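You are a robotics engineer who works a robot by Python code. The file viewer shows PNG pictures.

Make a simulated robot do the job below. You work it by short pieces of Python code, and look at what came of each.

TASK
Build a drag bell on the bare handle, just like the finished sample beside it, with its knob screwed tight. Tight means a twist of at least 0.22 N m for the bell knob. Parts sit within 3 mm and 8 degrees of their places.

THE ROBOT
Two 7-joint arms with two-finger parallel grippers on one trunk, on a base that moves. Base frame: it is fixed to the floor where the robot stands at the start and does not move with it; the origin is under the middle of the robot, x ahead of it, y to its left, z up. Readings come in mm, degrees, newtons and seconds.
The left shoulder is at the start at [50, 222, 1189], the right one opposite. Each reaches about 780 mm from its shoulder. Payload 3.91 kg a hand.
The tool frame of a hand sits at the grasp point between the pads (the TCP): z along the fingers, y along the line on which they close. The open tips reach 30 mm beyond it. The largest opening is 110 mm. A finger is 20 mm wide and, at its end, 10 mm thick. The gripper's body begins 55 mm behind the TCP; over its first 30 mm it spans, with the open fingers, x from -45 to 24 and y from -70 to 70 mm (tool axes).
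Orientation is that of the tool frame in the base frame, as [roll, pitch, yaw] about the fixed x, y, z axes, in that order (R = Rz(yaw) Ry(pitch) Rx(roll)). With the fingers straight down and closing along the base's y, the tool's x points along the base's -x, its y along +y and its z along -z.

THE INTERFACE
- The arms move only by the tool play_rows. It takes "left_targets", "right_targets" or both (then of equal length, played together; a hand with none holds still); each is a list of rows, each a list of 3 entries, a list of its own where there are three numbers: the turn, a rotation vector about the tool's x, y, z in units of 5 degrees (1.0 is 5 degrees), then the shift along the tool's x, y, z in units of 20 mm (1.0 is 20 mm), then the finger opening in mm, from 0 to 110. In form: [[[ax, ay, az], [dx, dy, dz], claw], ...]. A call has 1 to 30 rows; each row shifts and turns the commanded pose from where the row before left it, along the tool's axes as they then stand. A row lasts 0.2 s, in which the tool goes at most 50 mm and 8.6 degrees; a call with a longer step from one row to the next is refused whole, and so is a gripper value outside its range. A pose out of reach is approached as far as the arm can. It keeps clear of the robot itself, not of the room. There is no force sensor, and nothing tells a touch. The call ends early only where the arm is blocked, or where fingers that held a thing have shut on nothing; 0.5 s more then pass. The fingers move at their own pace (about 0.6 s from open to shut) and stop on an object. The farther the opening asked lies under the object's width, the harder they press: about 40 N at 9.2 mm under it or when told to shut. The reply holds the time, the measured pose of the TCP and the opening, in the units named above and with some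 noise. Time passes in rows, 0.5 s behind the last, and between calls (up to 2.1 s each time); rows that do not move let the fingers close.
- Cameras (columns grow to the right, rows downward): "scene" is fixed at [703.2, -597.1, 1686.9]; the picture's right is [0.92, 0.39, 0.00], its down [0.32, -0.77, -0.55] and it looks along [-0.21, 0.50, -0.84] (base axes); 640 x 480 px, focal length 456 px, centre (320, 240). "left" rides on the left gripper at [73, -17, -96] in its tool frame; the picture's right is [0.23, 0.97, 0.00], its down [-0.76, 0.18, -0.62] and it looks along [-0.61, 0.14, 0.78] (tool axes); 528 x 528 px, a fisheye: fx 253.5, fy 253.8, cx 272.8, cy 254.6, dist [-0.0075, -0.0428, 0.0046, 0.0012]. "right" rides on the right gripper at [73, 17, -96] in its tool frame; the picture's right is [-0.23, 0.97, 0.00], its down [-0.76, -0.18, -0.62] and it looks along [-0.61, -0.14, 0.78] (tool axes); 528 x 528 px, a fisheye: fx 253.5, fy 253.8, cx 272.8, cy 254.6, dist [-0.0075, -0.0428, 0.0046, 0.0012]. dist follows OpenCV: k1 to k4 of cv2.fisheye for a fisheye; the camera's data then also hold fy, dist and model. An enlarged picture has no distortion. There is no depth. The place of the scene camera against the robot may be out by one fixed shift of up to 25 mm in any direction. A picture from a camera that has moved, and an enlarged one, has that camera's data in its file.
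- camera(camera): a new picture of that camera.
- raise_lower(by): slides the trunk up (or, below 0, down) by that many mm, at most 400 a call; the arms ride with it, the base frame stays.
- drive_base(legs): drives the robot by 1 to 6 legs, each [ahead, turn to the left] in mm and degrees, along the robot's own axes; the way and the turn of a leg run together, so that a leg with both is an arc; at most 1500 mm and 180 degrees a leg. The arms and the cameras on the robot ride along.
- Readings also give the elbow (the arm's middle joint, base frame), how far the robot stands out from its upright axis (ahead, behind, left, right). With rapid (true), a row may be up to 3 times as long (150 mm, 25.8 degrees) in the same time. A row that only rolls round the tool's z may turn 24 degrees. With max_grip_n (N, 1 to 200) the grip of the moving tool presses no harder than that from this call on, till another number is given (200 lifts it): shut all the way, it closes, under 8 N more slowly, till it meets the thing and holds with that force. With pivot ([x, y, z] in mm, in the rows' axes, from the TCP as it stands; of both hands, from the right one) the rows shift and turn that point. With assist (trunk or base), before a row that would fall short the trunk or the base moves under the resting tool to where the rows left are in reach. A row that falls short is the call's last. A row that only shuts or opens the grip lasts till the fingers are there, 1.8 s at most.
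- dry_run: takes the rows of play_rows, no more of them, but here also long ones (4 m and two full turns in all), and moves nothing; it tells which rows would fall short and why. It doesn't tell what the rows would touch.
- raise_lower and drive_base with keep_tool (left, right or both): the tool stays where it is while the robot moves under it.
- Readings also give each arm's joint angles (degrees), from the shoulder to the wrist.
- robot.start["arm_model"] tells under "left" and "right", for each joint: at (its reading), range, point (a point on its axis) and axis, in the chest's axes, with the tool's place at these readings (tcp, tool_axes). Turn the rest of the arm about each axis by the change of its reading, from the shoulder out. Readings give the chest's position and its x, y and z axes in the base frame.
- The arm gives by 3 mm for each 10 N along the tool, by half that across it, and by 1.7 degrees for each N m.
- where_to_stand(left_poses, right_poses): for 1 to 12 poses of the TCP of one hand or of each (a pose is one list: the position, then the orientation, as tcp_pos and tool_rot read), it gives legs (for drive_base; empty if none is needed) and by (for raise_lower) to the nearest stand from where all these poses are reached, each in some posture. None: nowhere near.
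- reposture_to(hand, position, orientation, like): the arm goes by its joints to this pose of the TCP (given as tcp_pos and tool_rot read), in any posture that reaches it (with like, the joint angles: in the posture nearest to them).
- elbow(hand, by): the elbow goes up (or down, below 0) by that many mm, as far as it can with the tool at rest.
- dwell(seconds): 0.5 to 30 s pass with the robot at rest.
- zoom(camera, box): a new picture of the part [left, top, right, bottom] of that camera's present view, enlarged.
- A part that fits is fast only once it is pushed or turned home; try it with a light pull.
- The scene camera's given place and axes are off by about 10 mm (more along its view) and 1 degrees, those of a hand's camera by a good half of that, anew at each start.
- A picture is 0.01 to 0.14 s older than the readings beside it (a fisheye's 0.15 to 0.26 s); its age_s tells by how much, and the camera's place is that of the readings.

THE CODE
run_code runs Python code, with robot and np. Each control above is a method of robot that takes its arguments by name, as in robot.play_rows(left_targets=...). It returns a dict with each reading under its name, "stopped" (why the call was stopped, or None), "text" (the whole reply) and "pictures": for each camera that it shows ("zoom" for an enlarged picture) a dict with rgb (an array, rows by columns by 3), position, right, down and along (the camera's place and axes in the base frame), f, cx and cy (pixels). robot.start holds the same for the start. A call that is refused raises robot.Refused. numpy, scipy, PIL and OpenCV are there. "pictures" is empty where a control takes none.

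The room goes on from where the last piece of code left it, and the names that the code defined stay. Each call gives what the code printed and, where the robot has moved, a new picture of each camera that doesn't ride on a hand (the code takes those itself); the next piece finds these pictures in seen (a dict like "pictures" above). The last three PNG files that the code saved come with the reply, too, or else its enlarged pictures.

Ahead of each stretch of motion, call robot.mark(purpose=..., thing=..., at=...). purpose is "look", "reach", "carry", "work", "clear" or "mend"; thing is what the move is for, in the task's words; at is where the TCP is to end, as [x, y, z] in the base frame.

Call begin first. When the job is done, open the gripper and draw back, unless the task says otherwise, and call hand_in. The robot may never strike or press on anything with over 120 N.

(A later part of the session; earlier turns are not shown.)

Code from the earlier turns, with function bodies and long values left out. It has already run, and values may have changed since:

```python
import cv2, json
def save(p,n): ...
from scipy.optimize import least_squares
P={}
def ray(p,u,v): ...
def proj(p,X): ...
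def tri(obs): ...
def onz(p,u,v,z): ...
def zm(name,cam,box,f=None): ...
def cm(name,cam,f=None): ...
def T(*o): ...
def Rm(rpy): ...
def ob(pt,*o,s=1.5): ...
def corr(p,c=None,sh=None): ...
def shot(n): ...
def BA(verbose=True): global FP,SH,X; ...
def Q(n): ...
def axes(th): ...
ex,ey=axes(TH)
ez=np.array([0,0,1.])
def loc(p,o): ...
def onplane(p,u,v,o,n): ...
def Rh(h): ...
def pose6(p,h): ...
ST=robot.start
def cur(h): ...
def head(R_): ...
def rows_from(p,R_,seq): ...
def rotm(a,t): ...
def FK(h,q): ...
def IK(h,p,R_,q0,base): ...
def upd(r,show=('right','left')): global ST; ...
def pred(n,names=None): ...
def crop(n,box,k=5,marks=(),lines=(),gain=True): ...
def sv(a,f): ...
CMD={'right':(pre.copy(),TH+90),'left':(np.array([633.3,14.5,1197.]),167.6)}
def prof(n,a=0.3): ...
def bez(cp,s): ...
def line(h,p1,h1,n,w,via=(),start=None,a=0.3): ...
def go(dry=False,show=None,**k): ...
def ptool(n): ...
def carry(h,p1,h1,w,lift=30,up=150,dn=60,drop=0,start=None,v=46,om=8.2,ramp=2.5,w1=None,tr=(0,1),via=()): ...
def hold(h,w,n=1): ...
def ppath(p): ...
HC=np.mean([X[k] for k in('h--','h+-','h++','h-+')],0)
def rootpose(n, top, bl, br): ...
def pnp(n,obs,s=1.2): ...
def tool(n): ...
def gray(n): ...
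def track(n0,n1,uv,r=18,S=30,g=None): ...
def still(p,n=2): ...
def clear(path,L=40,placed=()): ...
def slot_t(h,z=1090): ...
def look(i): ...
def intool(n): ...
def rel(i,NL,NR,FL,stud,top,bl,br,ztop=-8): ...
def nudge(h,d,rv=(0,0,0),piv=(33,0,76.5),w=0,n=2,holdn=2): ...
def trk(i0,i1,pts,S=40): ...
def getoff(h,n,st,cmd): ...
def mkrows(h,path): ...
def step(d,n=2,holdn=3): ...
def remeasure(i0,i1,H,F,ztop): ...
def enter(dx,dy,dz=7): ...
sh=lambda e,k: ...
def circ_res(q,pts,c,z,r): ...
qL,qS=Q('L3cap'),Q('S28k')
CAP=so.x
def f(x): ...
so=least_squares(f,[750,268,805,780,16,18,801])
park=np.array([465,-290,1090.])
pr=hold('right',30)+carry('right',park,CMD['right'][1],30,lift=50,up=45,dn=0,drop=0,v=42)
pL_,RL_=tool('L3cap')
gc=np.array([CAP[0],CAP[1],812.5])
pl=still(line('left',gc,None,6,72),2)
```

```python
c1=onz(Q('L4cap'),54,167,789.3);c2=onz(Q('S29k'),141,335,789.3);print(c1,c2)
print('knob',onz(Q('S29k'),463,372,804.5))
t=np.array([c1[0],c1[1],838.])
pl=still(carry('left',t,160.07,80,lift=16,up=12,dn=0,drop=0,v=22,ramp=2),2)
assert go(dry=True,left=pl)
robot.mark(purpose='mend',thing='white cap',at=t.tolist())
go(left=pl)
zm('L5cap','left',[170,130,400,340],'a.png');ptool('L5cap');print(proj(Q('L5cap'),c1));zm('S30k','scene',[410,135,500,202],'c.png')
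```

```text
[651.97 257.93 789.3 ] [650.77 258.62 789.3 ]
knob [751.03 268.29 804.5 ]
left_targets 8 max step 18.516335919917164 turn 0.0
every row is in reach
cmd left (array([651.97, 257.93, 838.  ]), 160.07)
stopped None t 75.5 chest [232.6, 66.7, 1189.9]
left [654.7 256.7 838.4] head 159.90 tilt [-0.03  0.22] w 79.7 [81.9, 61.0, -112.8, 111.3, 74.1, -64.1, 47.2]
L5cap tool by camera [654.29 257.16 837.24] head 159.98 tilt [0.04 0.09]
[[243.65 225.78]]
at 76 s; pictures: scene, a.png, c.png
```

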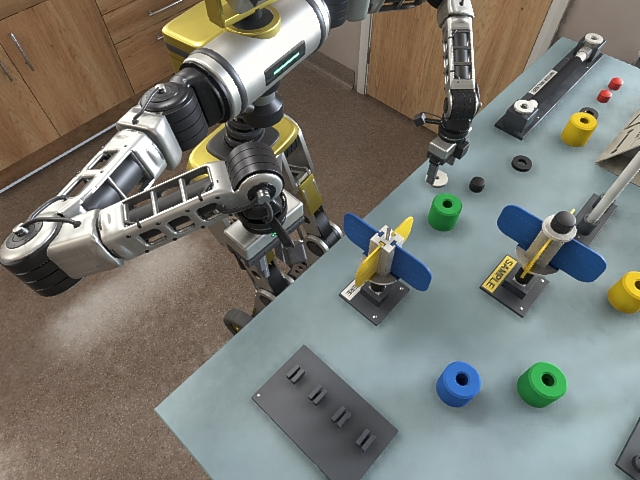

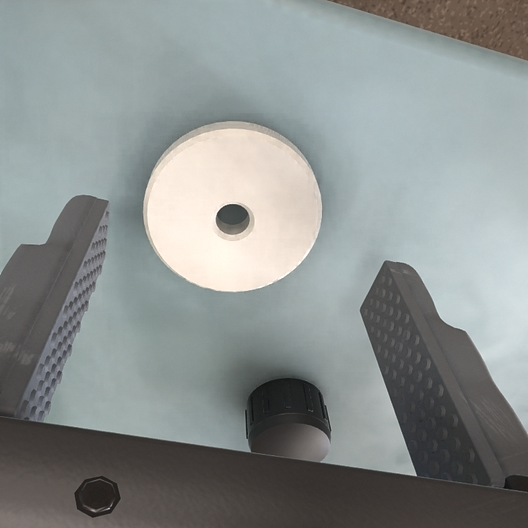

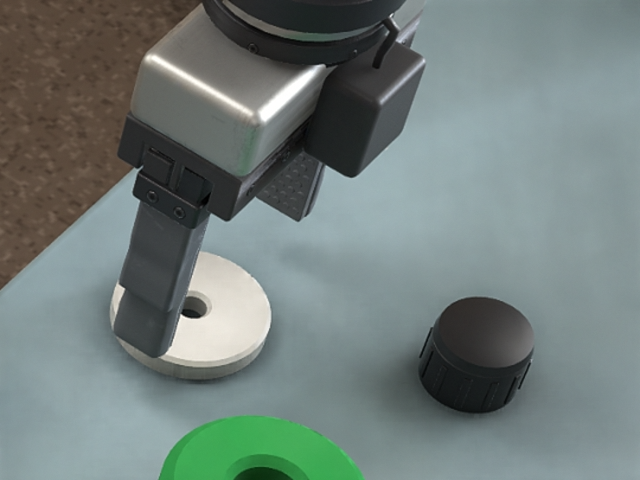

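```python
q=intool('L5cap');d=onz(q,234,222,837.8-789.3);print(d,np.linalg.norm(onz(q,143,213,50)-onz(q,322,210,50)), onz(Q('S30k'),193,305,789.3))
print('tips',[onz(q,u,v,29.1) for u,v in[(108,200),(385,261),(360,305)]])
p,a=CMD['left'];t=p+Rh(a)@np.array([d[0]*0.85,d[1]*0.85,837.8-812.3])
robot.mark(purpose='reach',thing='white cap',at=t.tolist())
go(left=still(line('left',t,None,4,72,via=[t+12*ez]),2))
zm('L6cap','left',[170,130,400,340],'a.png');ptool('L6cap');zm('S31k','scene',[410,135,500,202],'c.png');print(proj(intool('L6cap'),[0,0,23]))
```

```text
[ 2.77 -3.47 48.5 ] 57.890326266043054 [650.3  255.49 789.3 ]
tips [array([ 10.93, -40.94,  29.1 ]), array([10.52, 40.65, 29.1 ]), array([-6.52, 39.95, 29.1 ])]
cmd left (array([648.75, 255.96, 812.5 ]), np.float64(160.07))
stopped None t 76.8 chest [232.5, 66.8, 1189.9]
left [649.2 255.8 813.8] head 159.90 tilt [-0.03  0.22] w 71.8 [78.6, 59.5, -113.6, 109.6, 71.3, -61.3, 48.5]
L6cap tool by camera [650.68 256.33 814.73] head 159.91 tilt [0.04 0.13]
[[244.34 274.55]]
at 77 s; pictures: scene, a.png, c.png
```

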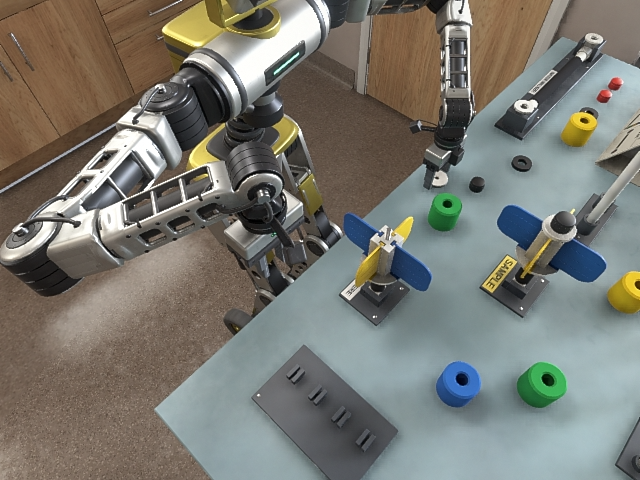

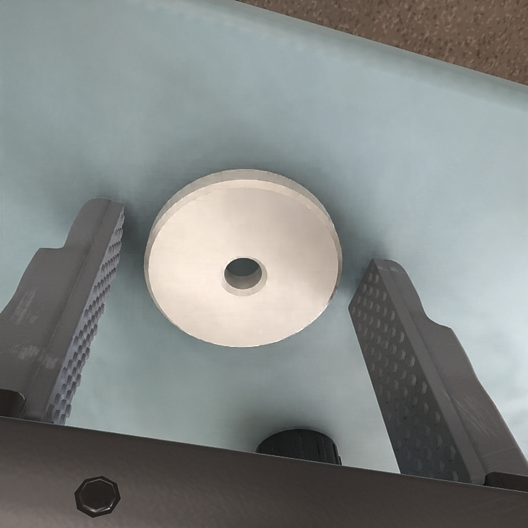

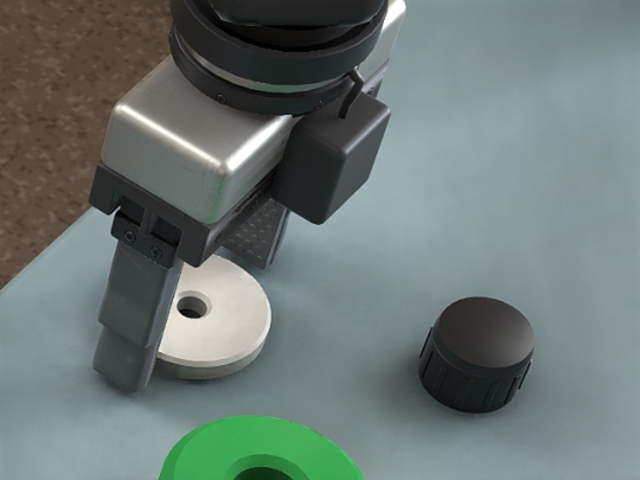

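```python
p,a=CMD['left'];p2=p+Rh(a)@np.array([-1,0,1.8])
offL=np.array([1.0,0.2,1.5])
tc=np.array([HC[0],HC[1],1070.])-offL
pl=still([(p2,a,72),(p2,a,0)]+carry('left',tc,a,0,lift=25,up=270,dn=65,drop=10,v=42,start=(p2,a)),3);ppath(pl)
assert go(dry=True,left=pl)
robot.mark(purpose='carry',thing='white cap',at=(tc-35*ez).tolist())
go(left=pl)
zm('L7cap','left',[170,130,400,340],'a.png');ptool('L7cap');zm('L7z','left',[205,160,335,290],'b.png');zm('S32','scene',[340,190,440,265],'c.png');pred('L7z')
```

```text
[[-99, 372, 811, 160, 72], [-99, 372, 811, 160, 0], [-99, 372, 819, 160, 0], [-99, 372, 843, 160, 0], [-98, 368, 880, 160, 0], [-96, 359, 919, 160, 0], [-91, 343, 955, 160, 0], [-86, 321, 988, 160, 0], [-79, 295, 1017, 160, 0], [-71, 265, 1041, 160, 0], [-62, 232, 1062, 160, 0], [-53, 197, 1078, 160, 0], [-43, 160, 1091, 160, 0], [-33, 123, 1100, 160, 0], [-23, 85, 1105, 160, 0], [-13, 46, 1105, 160, 0], [-4, 11, 1096, 160, 0], [-1, -1, 1076, 160, 0], [-1, -1, 1068, 160, 0], [-1, -1, 1068, 160, 0], [-1, -1, 1068, 160, 0], [-1, -1, 1068, 160, 0]]
left_targets 22 max step 39.796850425283 turn 0.0
every row is in reach
cmd left (array([ 612.51, -127.87, 1068.5 ]), 160.07)
stopped None t 81.5 chest [232.2, 67.0, 1189.0]
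left [ 612.  -126.7 1071.2] head 159.90 tilt [-0.03  0.22] w 56.2 [104.5, -6.3, -94.0, 72.4, 105.4, -89.2, 70.5]
L7cap tool by camera [ 612.19 -126.46 1072.55] head 159.91 tilt [0.05 0.07]
L7z {'h++': (368.6, 291.8), 'h+-': (155.8, 249.0), 'h-+': (442.2, 86.9), 'h--': (196.9, 27.8), 'scr1': (375.6, 33.5), 'scr4': (491.6, 486.0), 'slab+-': (524.3, 392.1), 'stud': (294.8, 255.3)}
at 82 s; pictures: scene, a.png, b.png, c.png
```

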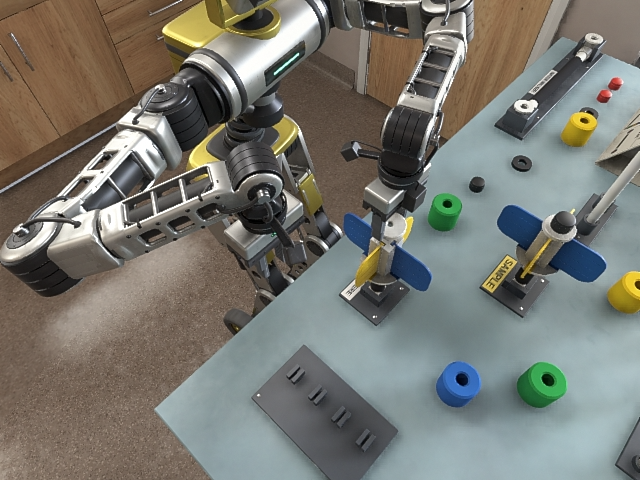

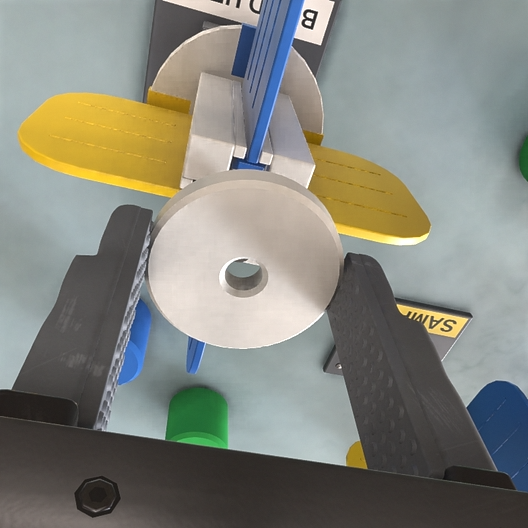

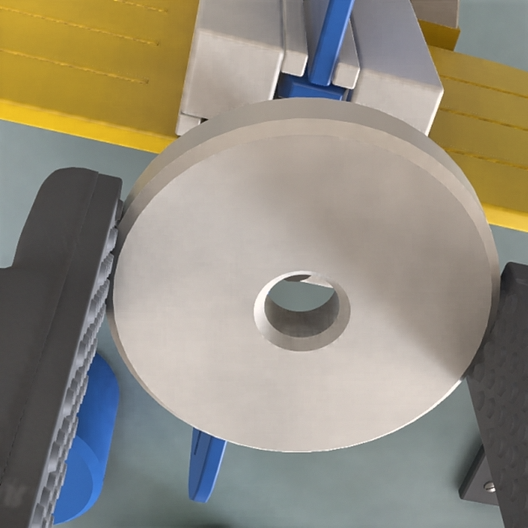

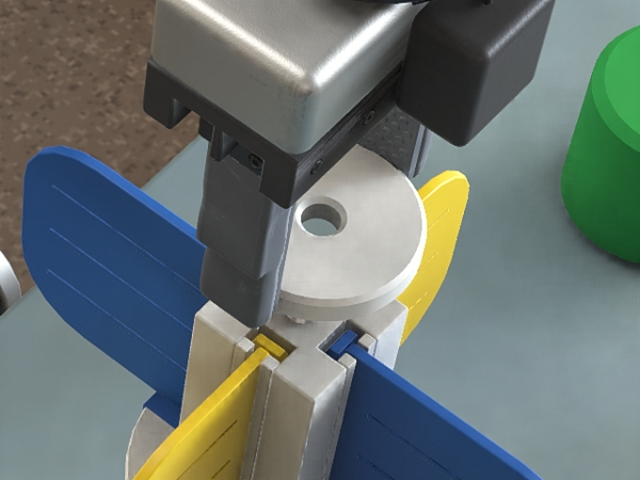

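```python
pnp('L7z',{'h-+':(444,90),'h--':(197,27)})
ch,e=tri([(Q('L7z'),302,310),(Q('S32'),321,217)]);print(loc(ch,X['stud']),e);p,R_=tool('L7z');print(R_.T@(ch-p),p)
for z in(23,24,25): print(z,np.linalg.norm(onz(intool('L7z'),107,290,z+1.6)-onz(intool('L7z'),500,275,z+1.6)),onz(intool('L7z'),302,310,z))
```

```text
shot corr [ 0.04 -0.11 -0.51 -0.03  0.02  0.05] res [-0.62 -1.87  0.54  1.66]
[  -0.11    0.69 1048.12] [0.11, 0.11]
[-1.35  0.22 23.91] [ 612.21 -126.56 1072.03]
23 56.9189731287735 [-0.7  -0.05 23.  ]
24 57.40253074536777 [-1.34  0.14 24.  ]
25 57.88608836196204 [-1.98  0.33 25.  ]
at 82 s; pictures: none, as the robot has not moved
```

```python
p,a=CMD['left'];t=p-0.4*ey-12*ez
go(left=still(line('left',t,None,4,0,via=[t+9*ez]),1))
zm('L8z','left',[205,160,335,290],'a.png');ptool('L8z')
zz=(tool('L8z')[0][2]+ST['left_tcp_pos'][2])/2;print(zz)
if zz<1061.8:
    go(left=still(line('left',t-27.5*ez,None,5,0),2))
    zm('L9z','left',[205,160,335,290],'b.png');ptool('L9z')
zm('S33','scene',[340,200,440,275],'c.png')
```

```text
cmd left (array([ 612.37, -128.25, 1056.5 ]), np.float64(160.07))
stopped None t 82.6 chest [232.2, 67.0, 1189.0]
left [ 613.8 -128.7 1059. ] head 159.90 tilt [-0.03  0.22] w 56.2 [103.3, -6.6, -94.8, 72.4, 104.4, -88.3, 70.6]
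L8z tool by camera [ 612.42 -127.77 1058.94] head 160.02 tilt [0.06 0.22]
1058.9710410741668
cmd left (array([ 612.37, -128.25, 1029.  ]), np.float64(160.07))
stopped None t 84.1 chest [231.9, 67.0, 1189.8]
left [ 610.2 -127.7 1036.6] head 159.90 tilt [0.07 0.19] w 56.2 [101.6, -6.5, -97.3, 73.7, 103.4, -85.3, 71.3]
L9z tool by camera [ 611.31 -126.41 1037.01] head 159.91 tilt [0.18 0.16]
at 84 s; pictures: scene, a.png, b.png, c.png
```

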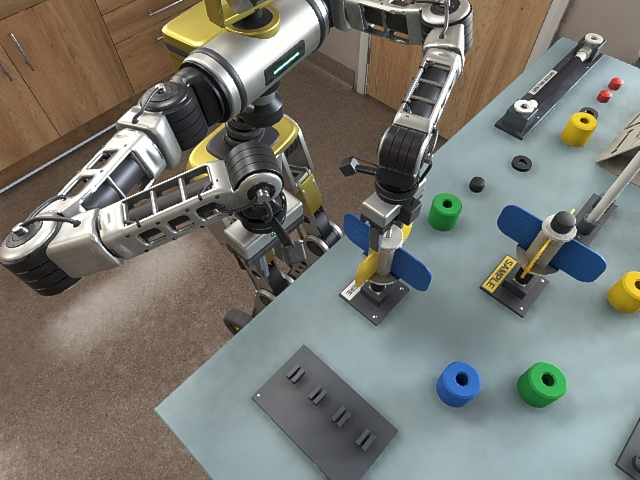

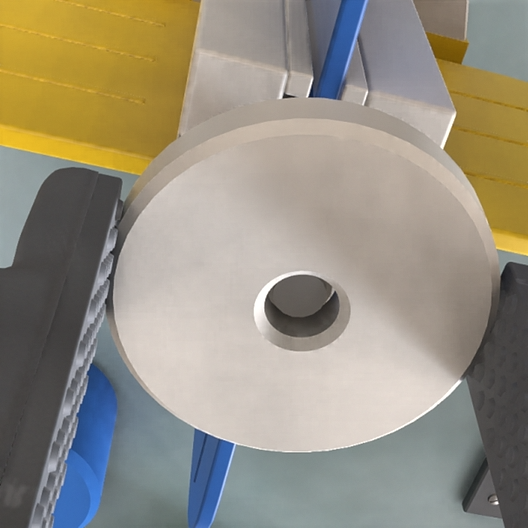

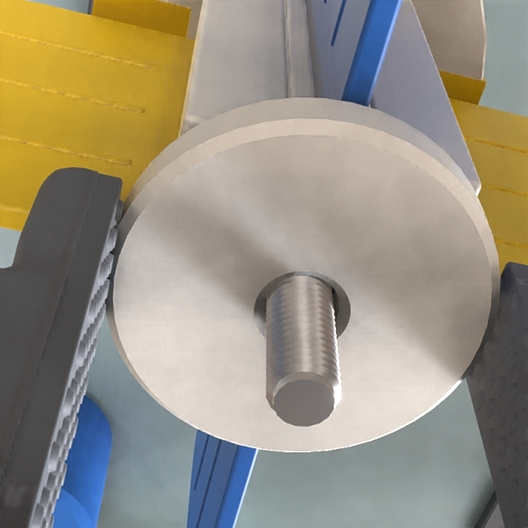

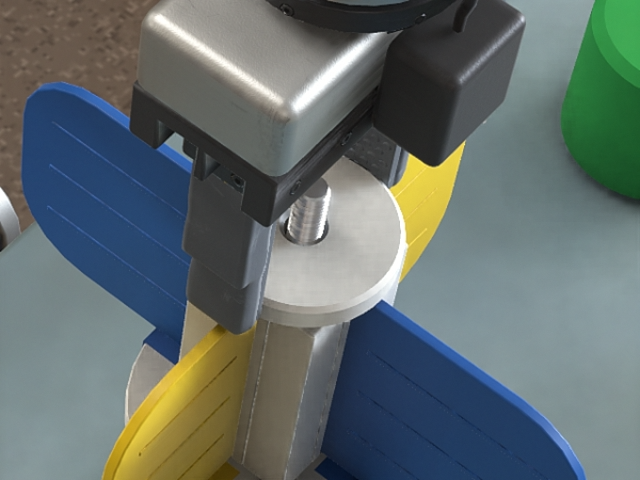

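```python
offL=np.array([0.5,0.5,2.2])
tk=np.array([751.5,268.7,848.])-offL
pl=still(hold('left',72)+carry('left',tk,230,72,lift=42,up=35,dn=150,drop=10,v=44,w1=58),3);ppath(pl)
assert go(dry=True,left=pl)
robot.mark(purpose='reach',thing='bell knob',at=(tk-34*ez).tolist())
go(left=pl)
zm('L10z','left',[205,160,345,300],'a.png');ptool('L10z');zm('S34','scene',[350,205,430,265],'b.png');zm('S34k','scene',[440,145,520,205],'c.png')
```

```text
[[-1, -1, 1029, 160, 72], [-1, -1, 1037, 160, 72], [-1, -1, 1062, 160, 72], [-1, 27, 1078, 161, 72], [-2, 66, 1073, 166, 72], [-3, 103, 1065, 172, 58], [-3, 139, 1056, 178, 58], [-4, 175, 1045, 184, 58], [-5, 211, 1032, 190, 58], [-5, 245, 1018, 196, 58], [-6, 280, 1002, 202, 58], [-6, 313, 985, 207, 58], [-7, 344, 964, 213, 58], [-8, 374, 941, 219, 58], [-8, 399, 913, 225, 58], [-8, 416, 879, 229, 58], [-8, 419, 854, 230, 58], [-8, 419, 846, 230, 58], [-8, 419, 846, 230, 58], [-8, 419, 846, 230, 58], [-8, 419, 846, 230, 58]]
left_targets 21 max step 39.283469336810825 turn 5.888314685393956
every row is in reach
cmd left (array([751. , 268.2, 845.8]), 230.0)
stopped None t 88.7 chest [232.3, 67.6, 1189.4]
left [753.5 268.5 847. ] head -130.20 tilt [ 0. -0.] w 58.4 [85.5, 52.0, -113.0, 87.5, 88.1, -63.3, 98.8]
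L10z tool by camera [752.73 268.07 846.46] head -130.07 tilt [-0.03 -0.02]
at 89 s; pictures: scene, a.png, b.png, c.png
```

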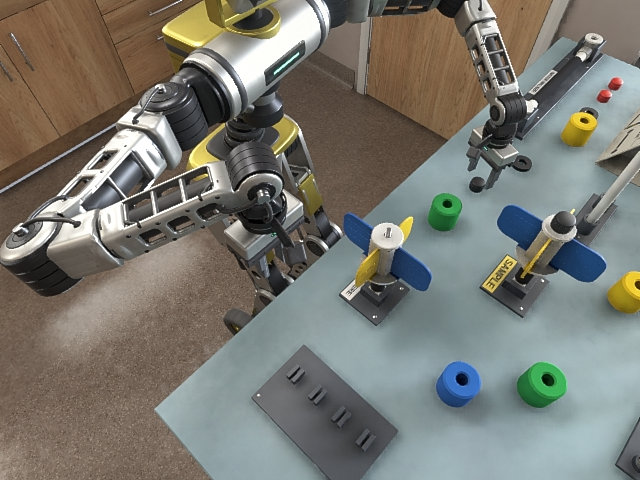

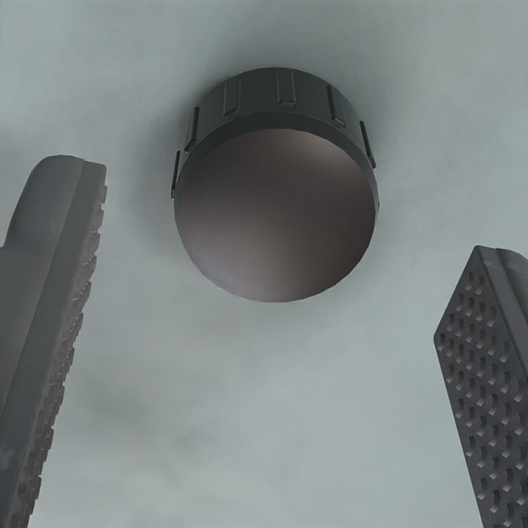

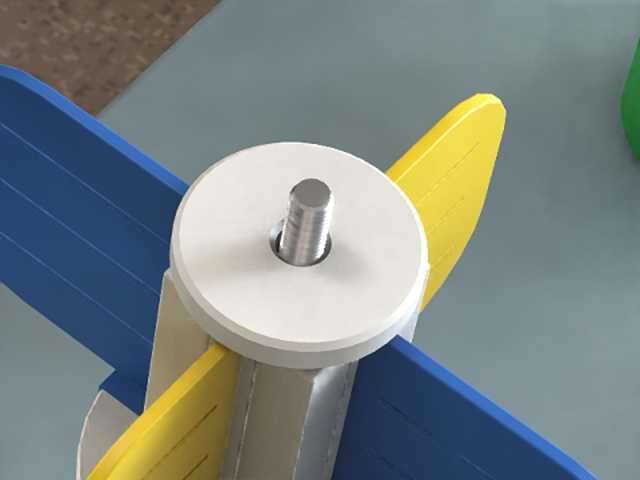

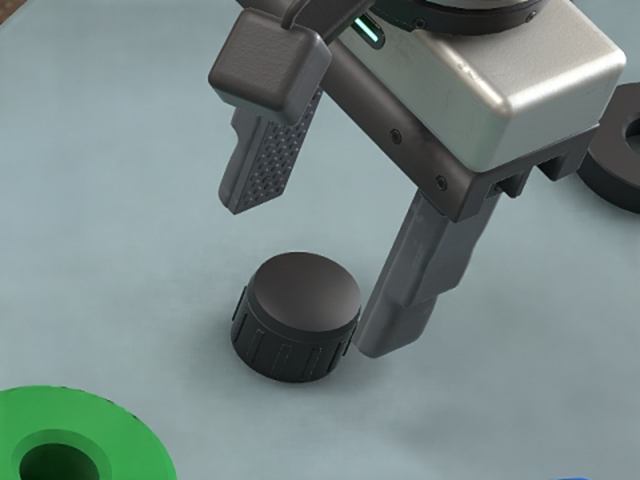

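```python
def edgepts(n,c,angs,r0,r1,sign=1):
    g=cv2.GaussianBlur(gray(n),(0,0),1.0);out=[]
    for a in np.radians(angs):
        r=np.arange(r0,r1,.25);u=c[0]+r*np.cos(a);v=c[1]+r*np.sin(a)
        pr_=cv2.remap(g,u[None].astype(np.float32),v[None].astype(np.float32),cv2.INTER_LINEAR)[0];d=np.gradient(pr_)
        i=np.argmax(sign*d if sign else np.abs(d));out.append((u[i],v[i]))
    return out
q=intool('L10z');top=edgepts('L10z',(275,215),np.arange(15,170,10),70,115)+[(280,128)];bot=edgepts('L10z',(275,150),np.arange(-130,-49,10),70,110)
so=least_squares(lambda x:np.r_[circ_res(q,top,x[:2],x[2],17.0),circ_res(q,bot,x[:2],x[2]+24.1,x[3])],[0,0,42,18]);print(so.x,np.abs(so.fun).max())
so=least_squares(lambda x:np.r_[circ_res(q,top,x[:2],42.2,x[2]),circ_res(q,bot,x[:2],66,x[3])],[0,0,17,18]);print(so.x,np.abs(so.fun).max())
d=so.x
print('stud now',onz(Q('S34'),311,194,X['stud'][2]),'cap',onz(Q('S34'),301,243,HC[2]+8.4))
p,a=CMD['left'];t=p+Rh(a)@np.array([d[0]*0.8,d[1]*0.8,846.7-813.5])
go(left=still(line('left',t,None,4,50,via=[t+18*ez]),3))
zm('L11z','left',[205,170,345,310],'a.png');ptool('L11z');zm('S35k','scene',[440,145,520,205],'c.png')
```

```text
[ 0.77 -0.57 41.6  18.27] 0.5392806105272605
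[ 0.44 -0.47 17.08 18.49] 0.5268620819043335
stud now [ 613.4  -127.58 1032.9 ] cap [ 613.07 -125.89 1011.15]
cmd left (array([751.06, 267.69, 812.6 ]), np.float64(230.0))
stopped None t 90.2 chest [232.3, 67.6, 1189.4]
left [751.5 265.1 813.3] head -130.20 tilt [ 0. -0.] w 49.9 [81.2, 49.7, -113.1, 84.1, 86.8, -59.8, 98.8]
L11z tool by camera [751.29 264.98 814.49] head -130.12 tilt [ 0.09 -0.06]
at 90 s; pictures: scene, a.png, c.png
```

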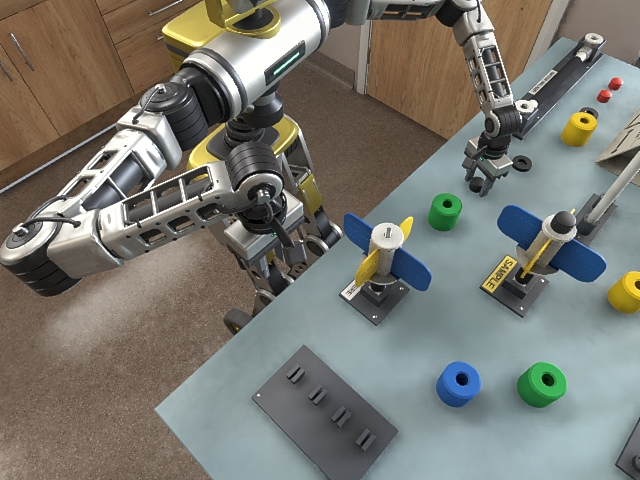

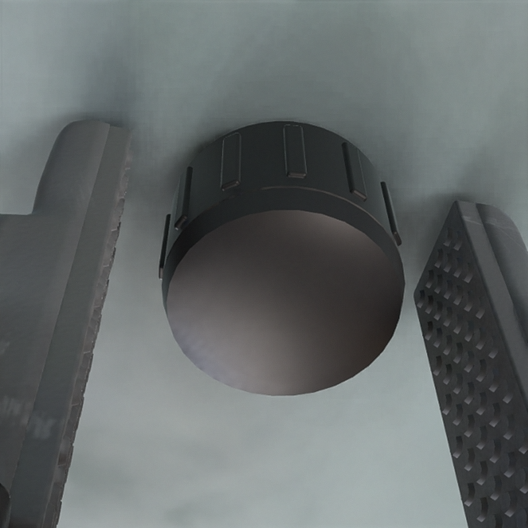

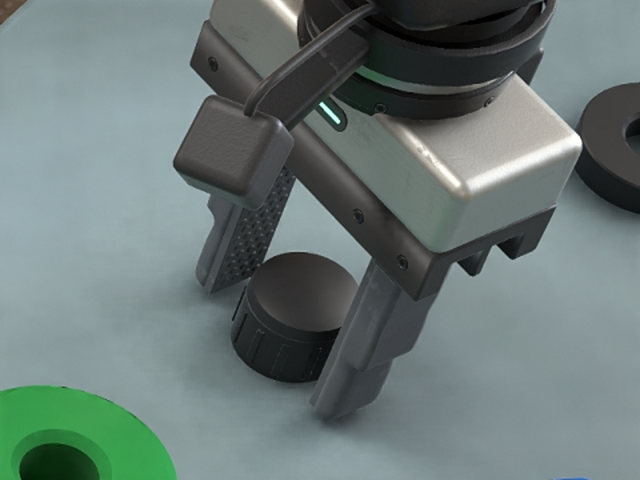

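```python
def knobfit(n,c=(283,300),z=None,extra=[]):
    q=intool(n);top=edgepts(n,c,np.arange(35,146,10),80,130)+extra;bot=edgepts(n,(c[0],c[1]-85),np.arange(-125,-54,10),75,115)
    so=least_squares(lambda x:np.r_[circ_res(q,top,x[:2],x[2],17.08),circ_res(q,bot,x[:2],x[2]+23.8,18.49),0 if z is None else (x[2]-z)],[0,0,10]);print(n,so.x,np.abs(so.fun).max());return so.x
knobfit('L11z',extra=[(288,209)]);d=knobfit('L11z',z=9.2,extra=[(288,209)])
```

```text
L11z [-2.65  0.64 10.12] 0.16646506888776358
L11z [-2.33  0.53  9.65] 0.45283708896852026
at 90 s; pictures: none, as the robot has not moved
```

```python
p,a=CMD['left'];p2=p+Rh(a)@np.array([-1.7,0.3,0])
tk=np.array([X['stud'][0],X['stud'][1],1073.])-np.array([0.0,0.3,2.2])
pl=still([(p2,a,50),(p2,a,0),(p2,a,0)]+carry('left',tk,250,0,lift=25,up=280,dn=65,drop=10,v=42,start=(p2,a)),3);ppath(pl)
assert go(dry=True,left=pl)
robot.mark(purpose='carry',thing='bell knob',at=(tk-15*ez).tolist())
go(left=pl,max_grip_n=15)
zm('L12z','left',[205,170,345,310],'a.png');ptool('L12z');zm('L12h','left',[215,140,345,270],'b.png');zm('S36','scene',[345,190,445,265],'c.png');pred('L12h')
```

```text
[[-8, 420, 813, 230, 50], [-8, 420, 813, 230, 0], [-8, 420, 813, 230, 0], [-8, 420, 820, 230, 0], [-8, 420, 844, 230, 0], [-8, 417, 881, 231, 0], [-8, 407, 920, 232, 0], [-7, 390, 955, 233, 0], [-7, 368, 988, 235, 0], [-6, 341, 1016, 237, 0], [-6, 310, 1041, 238, 0], [-5, 276, 1061, 240, 0], [-5, 240, 1078, 241, 0], [-4, 203, 1091, 243, 0], [-3, 165, 1101, 244, 0], [-2, 126, 1107, 246, 0], [-2, 87, 1110, 247, 0], [-1, 48, 1108, 249, 0], [0, 12, 1097, 250, 0], [0, 0, 1079, 250, 0], [0, 0, 1071, 250, 0], [0, 0, 1071, 250, 0], [0, 0, 1071, 250, 0], [0, 0, 1071, 250, 0]]
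left_targets 24 max step 39.40610249599838 turn 1.5551988744112777
every row is in reach
cmd left (array([ 613.42, -127.78, 1070.8 ]), 250.0)
stopped None t 96.1 chest [232.3, 67.6, 1189.1]
left [ 612.6 -130.4 1071.6] head -110.10 tilt [-0.07 -0.19] w 35.0 [107.8, -7.0, -98.5, 71.9, 110.3, -85.6, 159.0]
L12z tool by camera [ 612.91 -130.59 1071.97] head -110.32 tilt [-0.16 -0.16]
L12h {'h++': (119.8, 342.9), 'h+-': (158.3, 130.7), 'h-+': (326.7, 384.3), 'h--': (396.9, 186.2), 'lab++': (279.6, 169.3), 'lab-+': (340.7, 184.0), 'scr1': (124.9, 113.2), 'stud': (255.8, 352.0)}
at 96 s; pictures: scene, a.png, b.png, c.png
```

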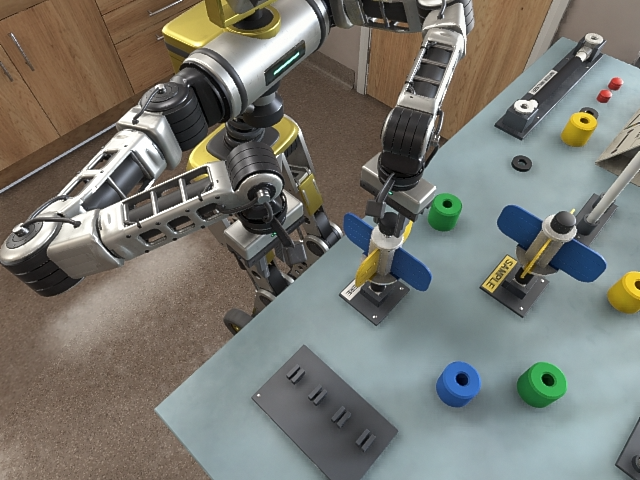

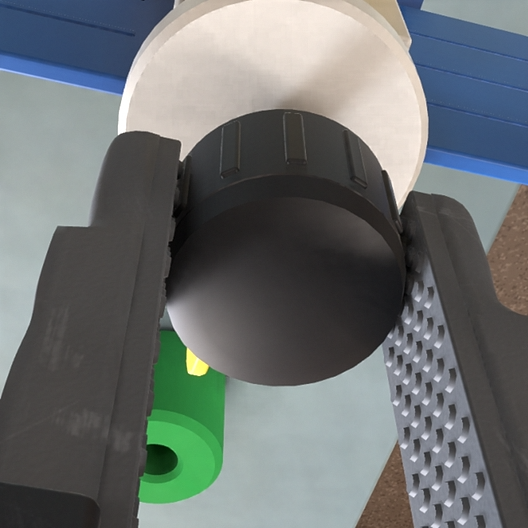

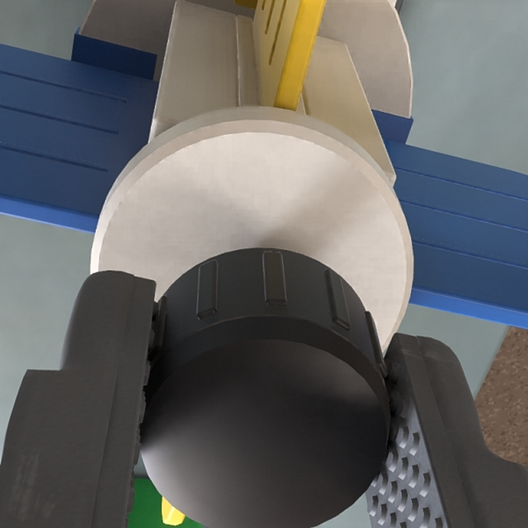

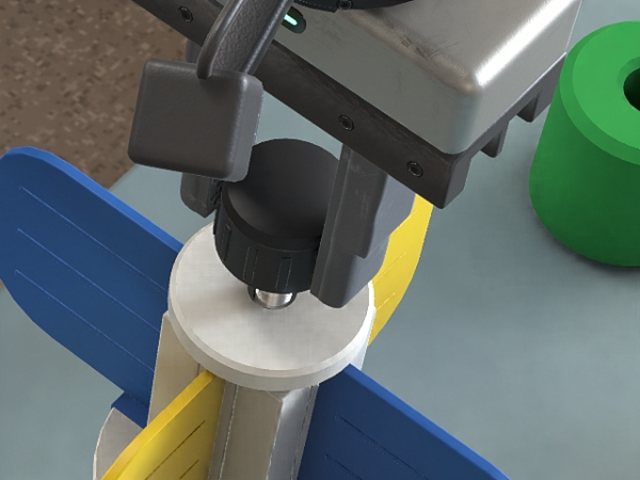

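```python
d=knobfit('L12z',c=(284,288),z=9.5,extra=[(288,196)])
sv(np.hstack([crop('L12h',(110,80,230,200),4),crop('L12h',(320,130,440,250),4)]),'a.png')
pnp('L12h',{'h--':(396,179)})
p,R_=tool('L12h');kb=p+R_@np.array([d[0],d[1],d[2]+23.8]);print('knob bottom vs stud',loc(kb,X['stud']),R_.T@(X['stud']-kb))
capL=[(250,133),(101,262),(405,285),(160,168),(350,170)]
so=least_squares(lambda x:circ_res(Q('L12h'),capL,x[:2],HC[2]+8.4,x[2]),[613,-127,27.8]);print('cap by hand',so.x,so.fun)
so=least_squares(lambda x:circ_res(Q('S34'),[(179,238),(300,142),(300,343),(425,250)],x[:2],HC[2]+8.4,x[2]),[613,-127,27.8]);print('cap by scene',so.x,so.fun)
bs=edgepts('S36',(275,245),np.arange(55,171,10),35,70)
for z in (kb[2]-1,kb[2],kb[2]+1):
    so=least_squares(lambda x:circ_res(Q('S36'),bs,x[:2],z,18.2),[613,-127]);print('knob by scene',loc(np.r_[so.x,z],X['stud']),np.abs(so.fun).max())
```

```text
L12z [-0.48  0.57 10.14] 2.9562486208019507
shot corr [-0.06  0.9   0.37  0.06  0.01 -0.01] res [0.09 0.49]
knob bottom vs stud [  -0.45   -1.79 1038.48] [-1.8  -0.46  5.57]
cap by hand [ 613.38 -126.49   27.89] [ 0.54  0.01  0.12 -0.25 -0.42]
cap by scene [ 613.03 -125.22   27.97] [ 0.01 -0.01 -0.01  0.01]
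knob by scene [  -1.11   -0.49 1037.48] 3.2526858223591404
knob by scene [  -0.75   -1.1  1038.48] 3.2508356002761083
knob by scene [  -0.4    -1.71 1039.48] 3.2489774885306453
at 96 s; pictures: a.png
```

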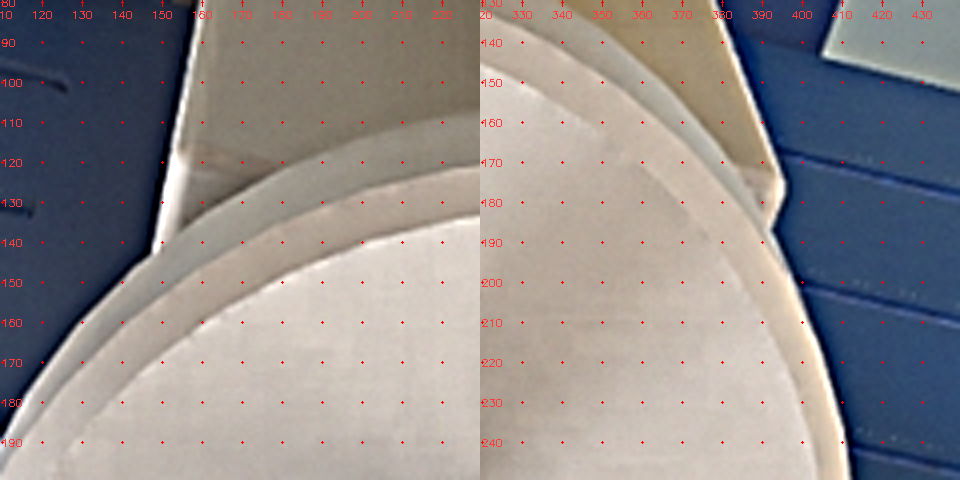

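```python
q=intool('L12z');top=edgepts('L12z',(284,288),np.arange(45,116,10),80,115)+[(288,196)];bot=edgepts('L12z',(284,203),np.arange(-125,-54,10),75,115)
so=least_squares(lambda x:np.r_[circ_res(q,top,x[:2],x[2],17.08),circ_res(q,bot,x[:2],x[2]+23.8,18.49),x[2]-9.5],[0,0,10]);d=so.x;print(d,np.abs(so.fun).max())
pnp('L12h',{'h--':(396,177),'h+-':(154,118)})
p,R_=tool('L12h');kb=p+R_@np.array([d[0],d[1],d[2]+23.8]);print('knob bottom vs stud',loc(kb,X['stud']),R_.T@(X['stud']-kb))
so=least_squares(lambda x:circ_res(Q('L12h'),capL,x[:2],HC[2]+10,x[2]),[613,-127,27.8]);print('cap by hand',so.x,so.fun)
so=least_squares(lambda x:circ_res(Q('S34'),[(179,238),(300,142),(300,343),(425,250)],x[:2],HC[2]+10,x[2]),[613,-127,27.8]);print('cap by scene',so.x,so.fun)
for z in (kb[2]-1,kb[2],kb[2]+1):
    so=least_squares(lambda x:circ_res(Q('S36'),bs,x[:2],z,18.2),[613,-127],loss='cauchy',f_scale=.2);print('knob by scene',loc(np.r_[so.x,z],X['stud']),so.fun)
```

```text
[-0.56 -0.03  9.78] 0.2761301391042945
shot corr [-0.23  1.65 -0.02  0.09 -0.    0.04] res [-0.8  -1.04  0.98  1.63]
knob bottom vs stud [  -0.33   -1.02 1038.49] [-1.03 -0.34  5.59]
cap by hand [ 613.11 -126.67   27.54] [ 0.54  0.01  0.12 -0.25 -0.42]
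cap by scene [ 613.21 -126.34   27.9 ] [ 0.01 -0.01 -0.01  0.01]
knob by scene [  -1.09   -0.12 1037.49] [-0.31  0.03  0.04  0.01  0.09 -0.12  3.61  0.1  -0.03 -0.02 -0.12  0.06]
knob by scene [  -0.74   -0.73 1038.49] [-0.32  0.03  0.04  0.01  0.09 -0.12  3.61  0.1  -0.03 -0.02 -0.13  0.06]
knob by scene [  -0.38   -1.34 1039.49] [-0.33  0.02  0.04  0.01  0.09 -0.12  3.61  0.1  -0.03 -0.01 -0.13  0.05]
at 96 s; pictures: none, as the robot has not moved
```

```python
p,a=CMD['left'];t=p+0.3*ex+0.6*ey-9*ez
go(left=still(line('left',t,None,4,0,via=[t+8*ez]),3))
zm('L13z','left',[205,170,345,310]);ptool('L13z');zm('L13h','left',[215,140,345,270],'b.png');zm('S37','scene',[345,190,445,265],'c.png');pred('L13h',['h--','h+-'])
def scmove(n0,n1,uv,z0):
    u=track(n0,n1,uv,r=14,S=45);A=onz(Q(n0),*uv,z0)
    so=least_squares(lambda x:proj(Q(n1),A+x[0]*ez)[0]-u,[0]);print(uv,'->',u,'dz',so.x,'res',so.fun)
scmove('S36','S37',(346,123),1135);print(track('S36','S37',(105,420))-[105,420],track('S36','S37',(340,378))-[340,378])
```

```text
cmd left (array([ 613.91, -127.32, 1061.8 ]), np.float64(250.0))
stopped None t 97.6 chest [232.4, 67.6, 1189.0]
left [ 612.7 -128.1 1064.2] head -110.20 tilt [-0.07 -0.19] w 35.0 [108.1, -6.9, -100.2, 72.4, 111.0, -84.0, 158.8]
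L13z tool by camera [ 614.76 -127.86 1063.93] head -110.23 tilt [-0.06 -0.21]
L13h {'h--': (415.3, 187.9), 'h+-': (164.9, 129.0)}
(346, 123) -> [346.51 140.15] dz [-6.53] res [-3.92 -0.85]
[ 0.05 -0.8 ] [ 0.44 -1.72]
at 98 s; pictures: scene, b.png, c.png
```

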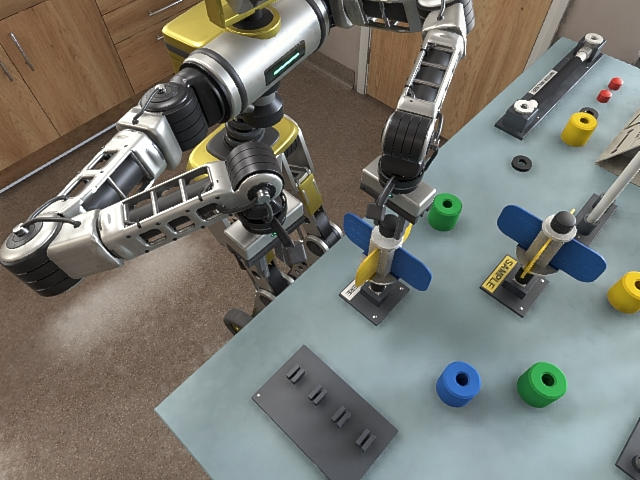

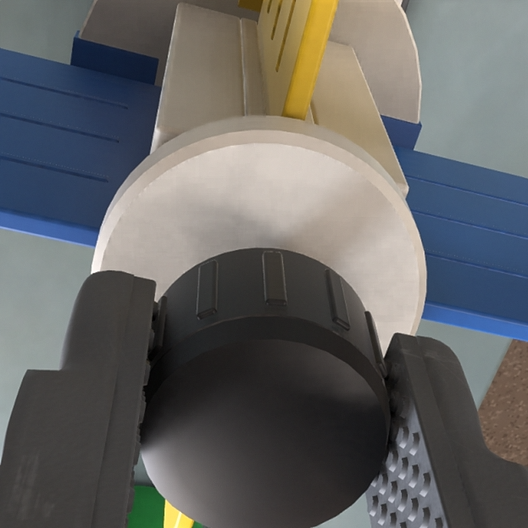

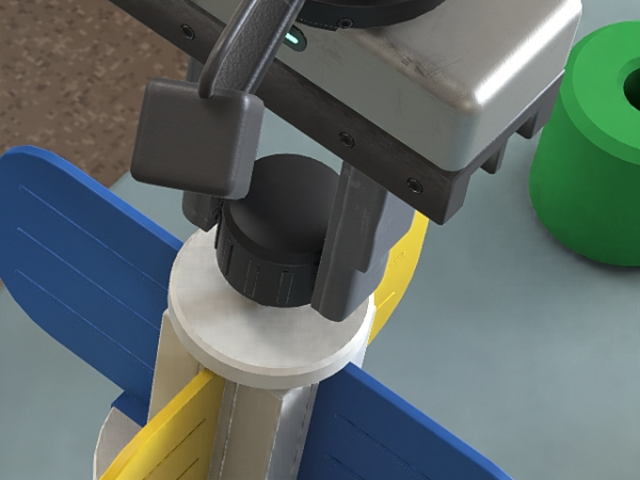

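```python
p,a=CMD['left'];t=p-0.2*ey-4*ez
go(left=still(line('left',t,None,3,0),2))
ptool('L13z');zm('L14h','left',[215,140,345,270],'b.png');ptool('L14h');zm('S38','scene',[345,190,445,265],'c.png')
scmove('S37','S38',(346,140),1127);scmove('S37','S38',(335,318),1035);print(track('S36','S38',(105,420))-[105,420],track('S36','S38',(340,378))-[340,378])
```

```text
cmd left (array([ 613.84, -127.51, 1057.8 ]), np.float64(250.0))
stopped None t 98.7 chest [232.3, 67.5, 1189.0]
left [ 613.  -127.7 1059.9] head -110.20 tilt [-0.07 -0.19] w 35.0 [107.7, -7.0, -100.4, 72.5, 110.7, -83.6, 158.9]
L13z tool by camera [ 614.76 -127.86 1063.93] head -110.23 tilt [-0.06 -0.21]
L14h tool by camera [ 613.54 -128.1  1059.26] head -110.19 tilt [-0.1  -0.18]
(346, 140) -> [344.01 150.2 ] dz [-4.15] res [-0.1  -0.02]
(335, 318) -> [333.26 326.39] dz [-4.14] res [-0.07 -0.02]
[ 0.2  -0.55] [ 0.59 -1.49]
at 99 s; pictures: scene, b.png, c.png
```

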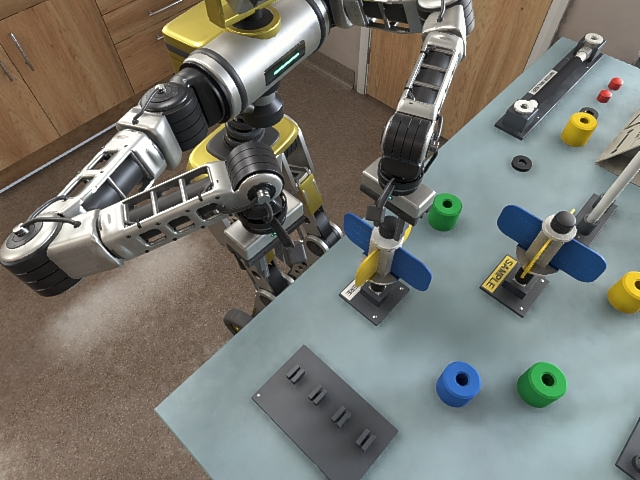

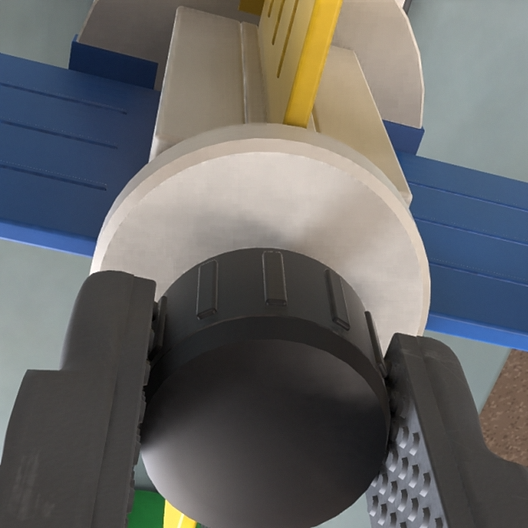

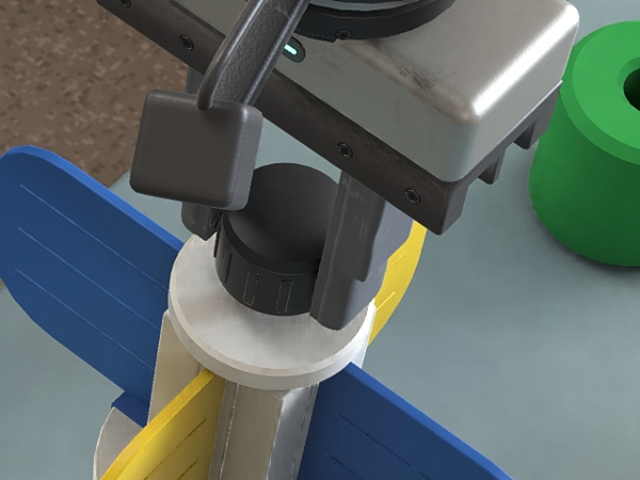

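```python
def scmove(n0,n1,uv,z0):
    u=track(n0,n1,uv,r=14,S=45);A=onz(Q(n0),*uv,z0)
    so=least_squares(lambda x:proj(Q(n1),A+x[0]*ez)[0]-u,[0]);print(uv,'->',u,'dz',so.x,'res',so.fun);return so.x[0]
for k in (1,2):
    go(left=still(line('left',CMD['left'][0]-5*ez,None,3,0),1))
    zm('S39','scene',[345,190,445,265],'c.png');dz=scmove('S38','S39',(344,150),1123)
    if dz>-5*k+0.9: break
zm('L15h','left',[215,140,345,270],'b.png');ptool('L15h');print(track('L14h','L15h',(275,300),r=14,S=15))
```

```text
cmd left (array([ 613.84, -127.51, 1052.8 ]), np.float64(250.0))
stopped None t 99.7 chest [232.4, 67.4, 1189.0]
left [ 613.1 -129.4 1053.7] head -110.10 tilt [-0.03 -0.09] w 35.0 [107.1, -7.0, -100.8, 72.5, 110.3, -83.2, 158.9]
(344, 150) -> [344.74 165.97] dz [-6.22] res [-3.92 -0.86]
cmd left (array([ 613.84, -127.51, 1047.8 ]), np.float64(250.0))
stopped None t 100.5 chest [231.8, 67.8, 1189.1]
left [ 612.7 -129.5 1053.7] head -110.10 tilt [ 0.06 -0.13] w 35.0 [107.0, -7.1, -100.8, 72.4, 110.2, -83.2, 158.9]
(344, 150) -> [342.28 165.01] dz [-6.05] res [-1.36 -0.3 ]
L15h tool by camera [ 612.88 -128.29 1054.67] head -110.13 tilt [-0.03 -0.18]
[275.01 300.02]
at 101 s; pictures: scene, c.png, b.png
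```

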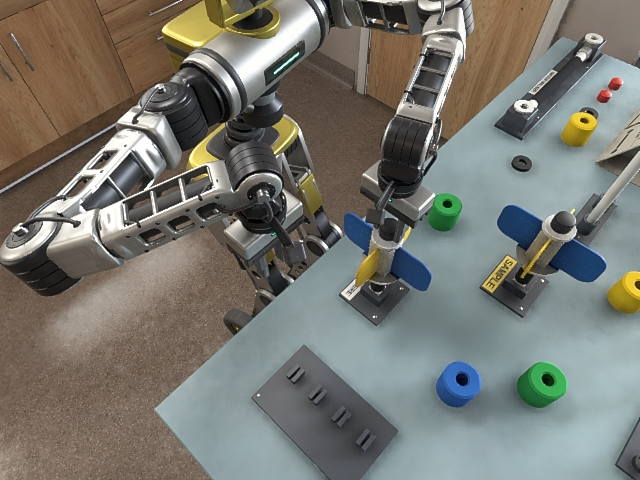

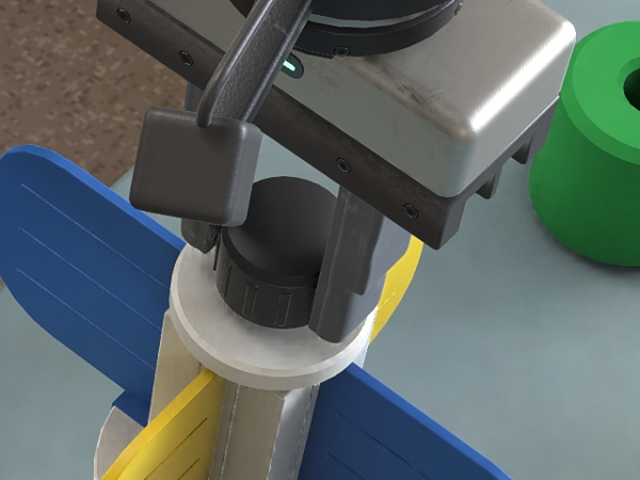

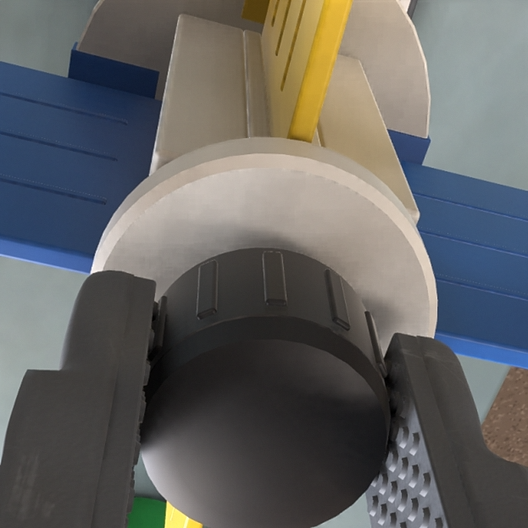

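```python
def roll(deg,w,rate=22,start=None):
    p,a=start or CMD['left'];n=int(np.ceil(abs(deg)/rate+2))
    return [(p,a+deg*s,w) for s in prof(n,min(.5,2/n))]
pl=still(roll(-320,0),2)
assert go(dry=True,left=pl)
robot.mark(purpose='work',thing='bell knob',at=CMD['left'][0].tolist())
go(left=pl)
zm('L16h','left',[215,140,345,270],'b.png');ptool('L16h');print(track('L14h','L16h',(275,300),r=14,S=25));zm('S40','scene',[345,190,445,265],'c.png')
```

```text
left_targets 19 max step 0.0 turn 21.333344000005358
every row is in reach
cmd left (array([ 613.84, -127.51, 1047.8 ]), np.float64(-70.0))
stopped None t 104.8 chest [231.1, 68.7, 1188.5]
left [ 614.8 -127.9 1052.7] head -70.00 tilt [ 0.03 -0.09] w 35.0 [95.7, -6.1, -86.4, 72.9, 94.5, -94.3, -158.2]
L16h tool by camera [ 614.62 -128.82 1052.03] head -69.93 tilt [-0.   -0.25]
[294.87 300.43]
at 105 s; pictures: scene, b.png, c.png
```

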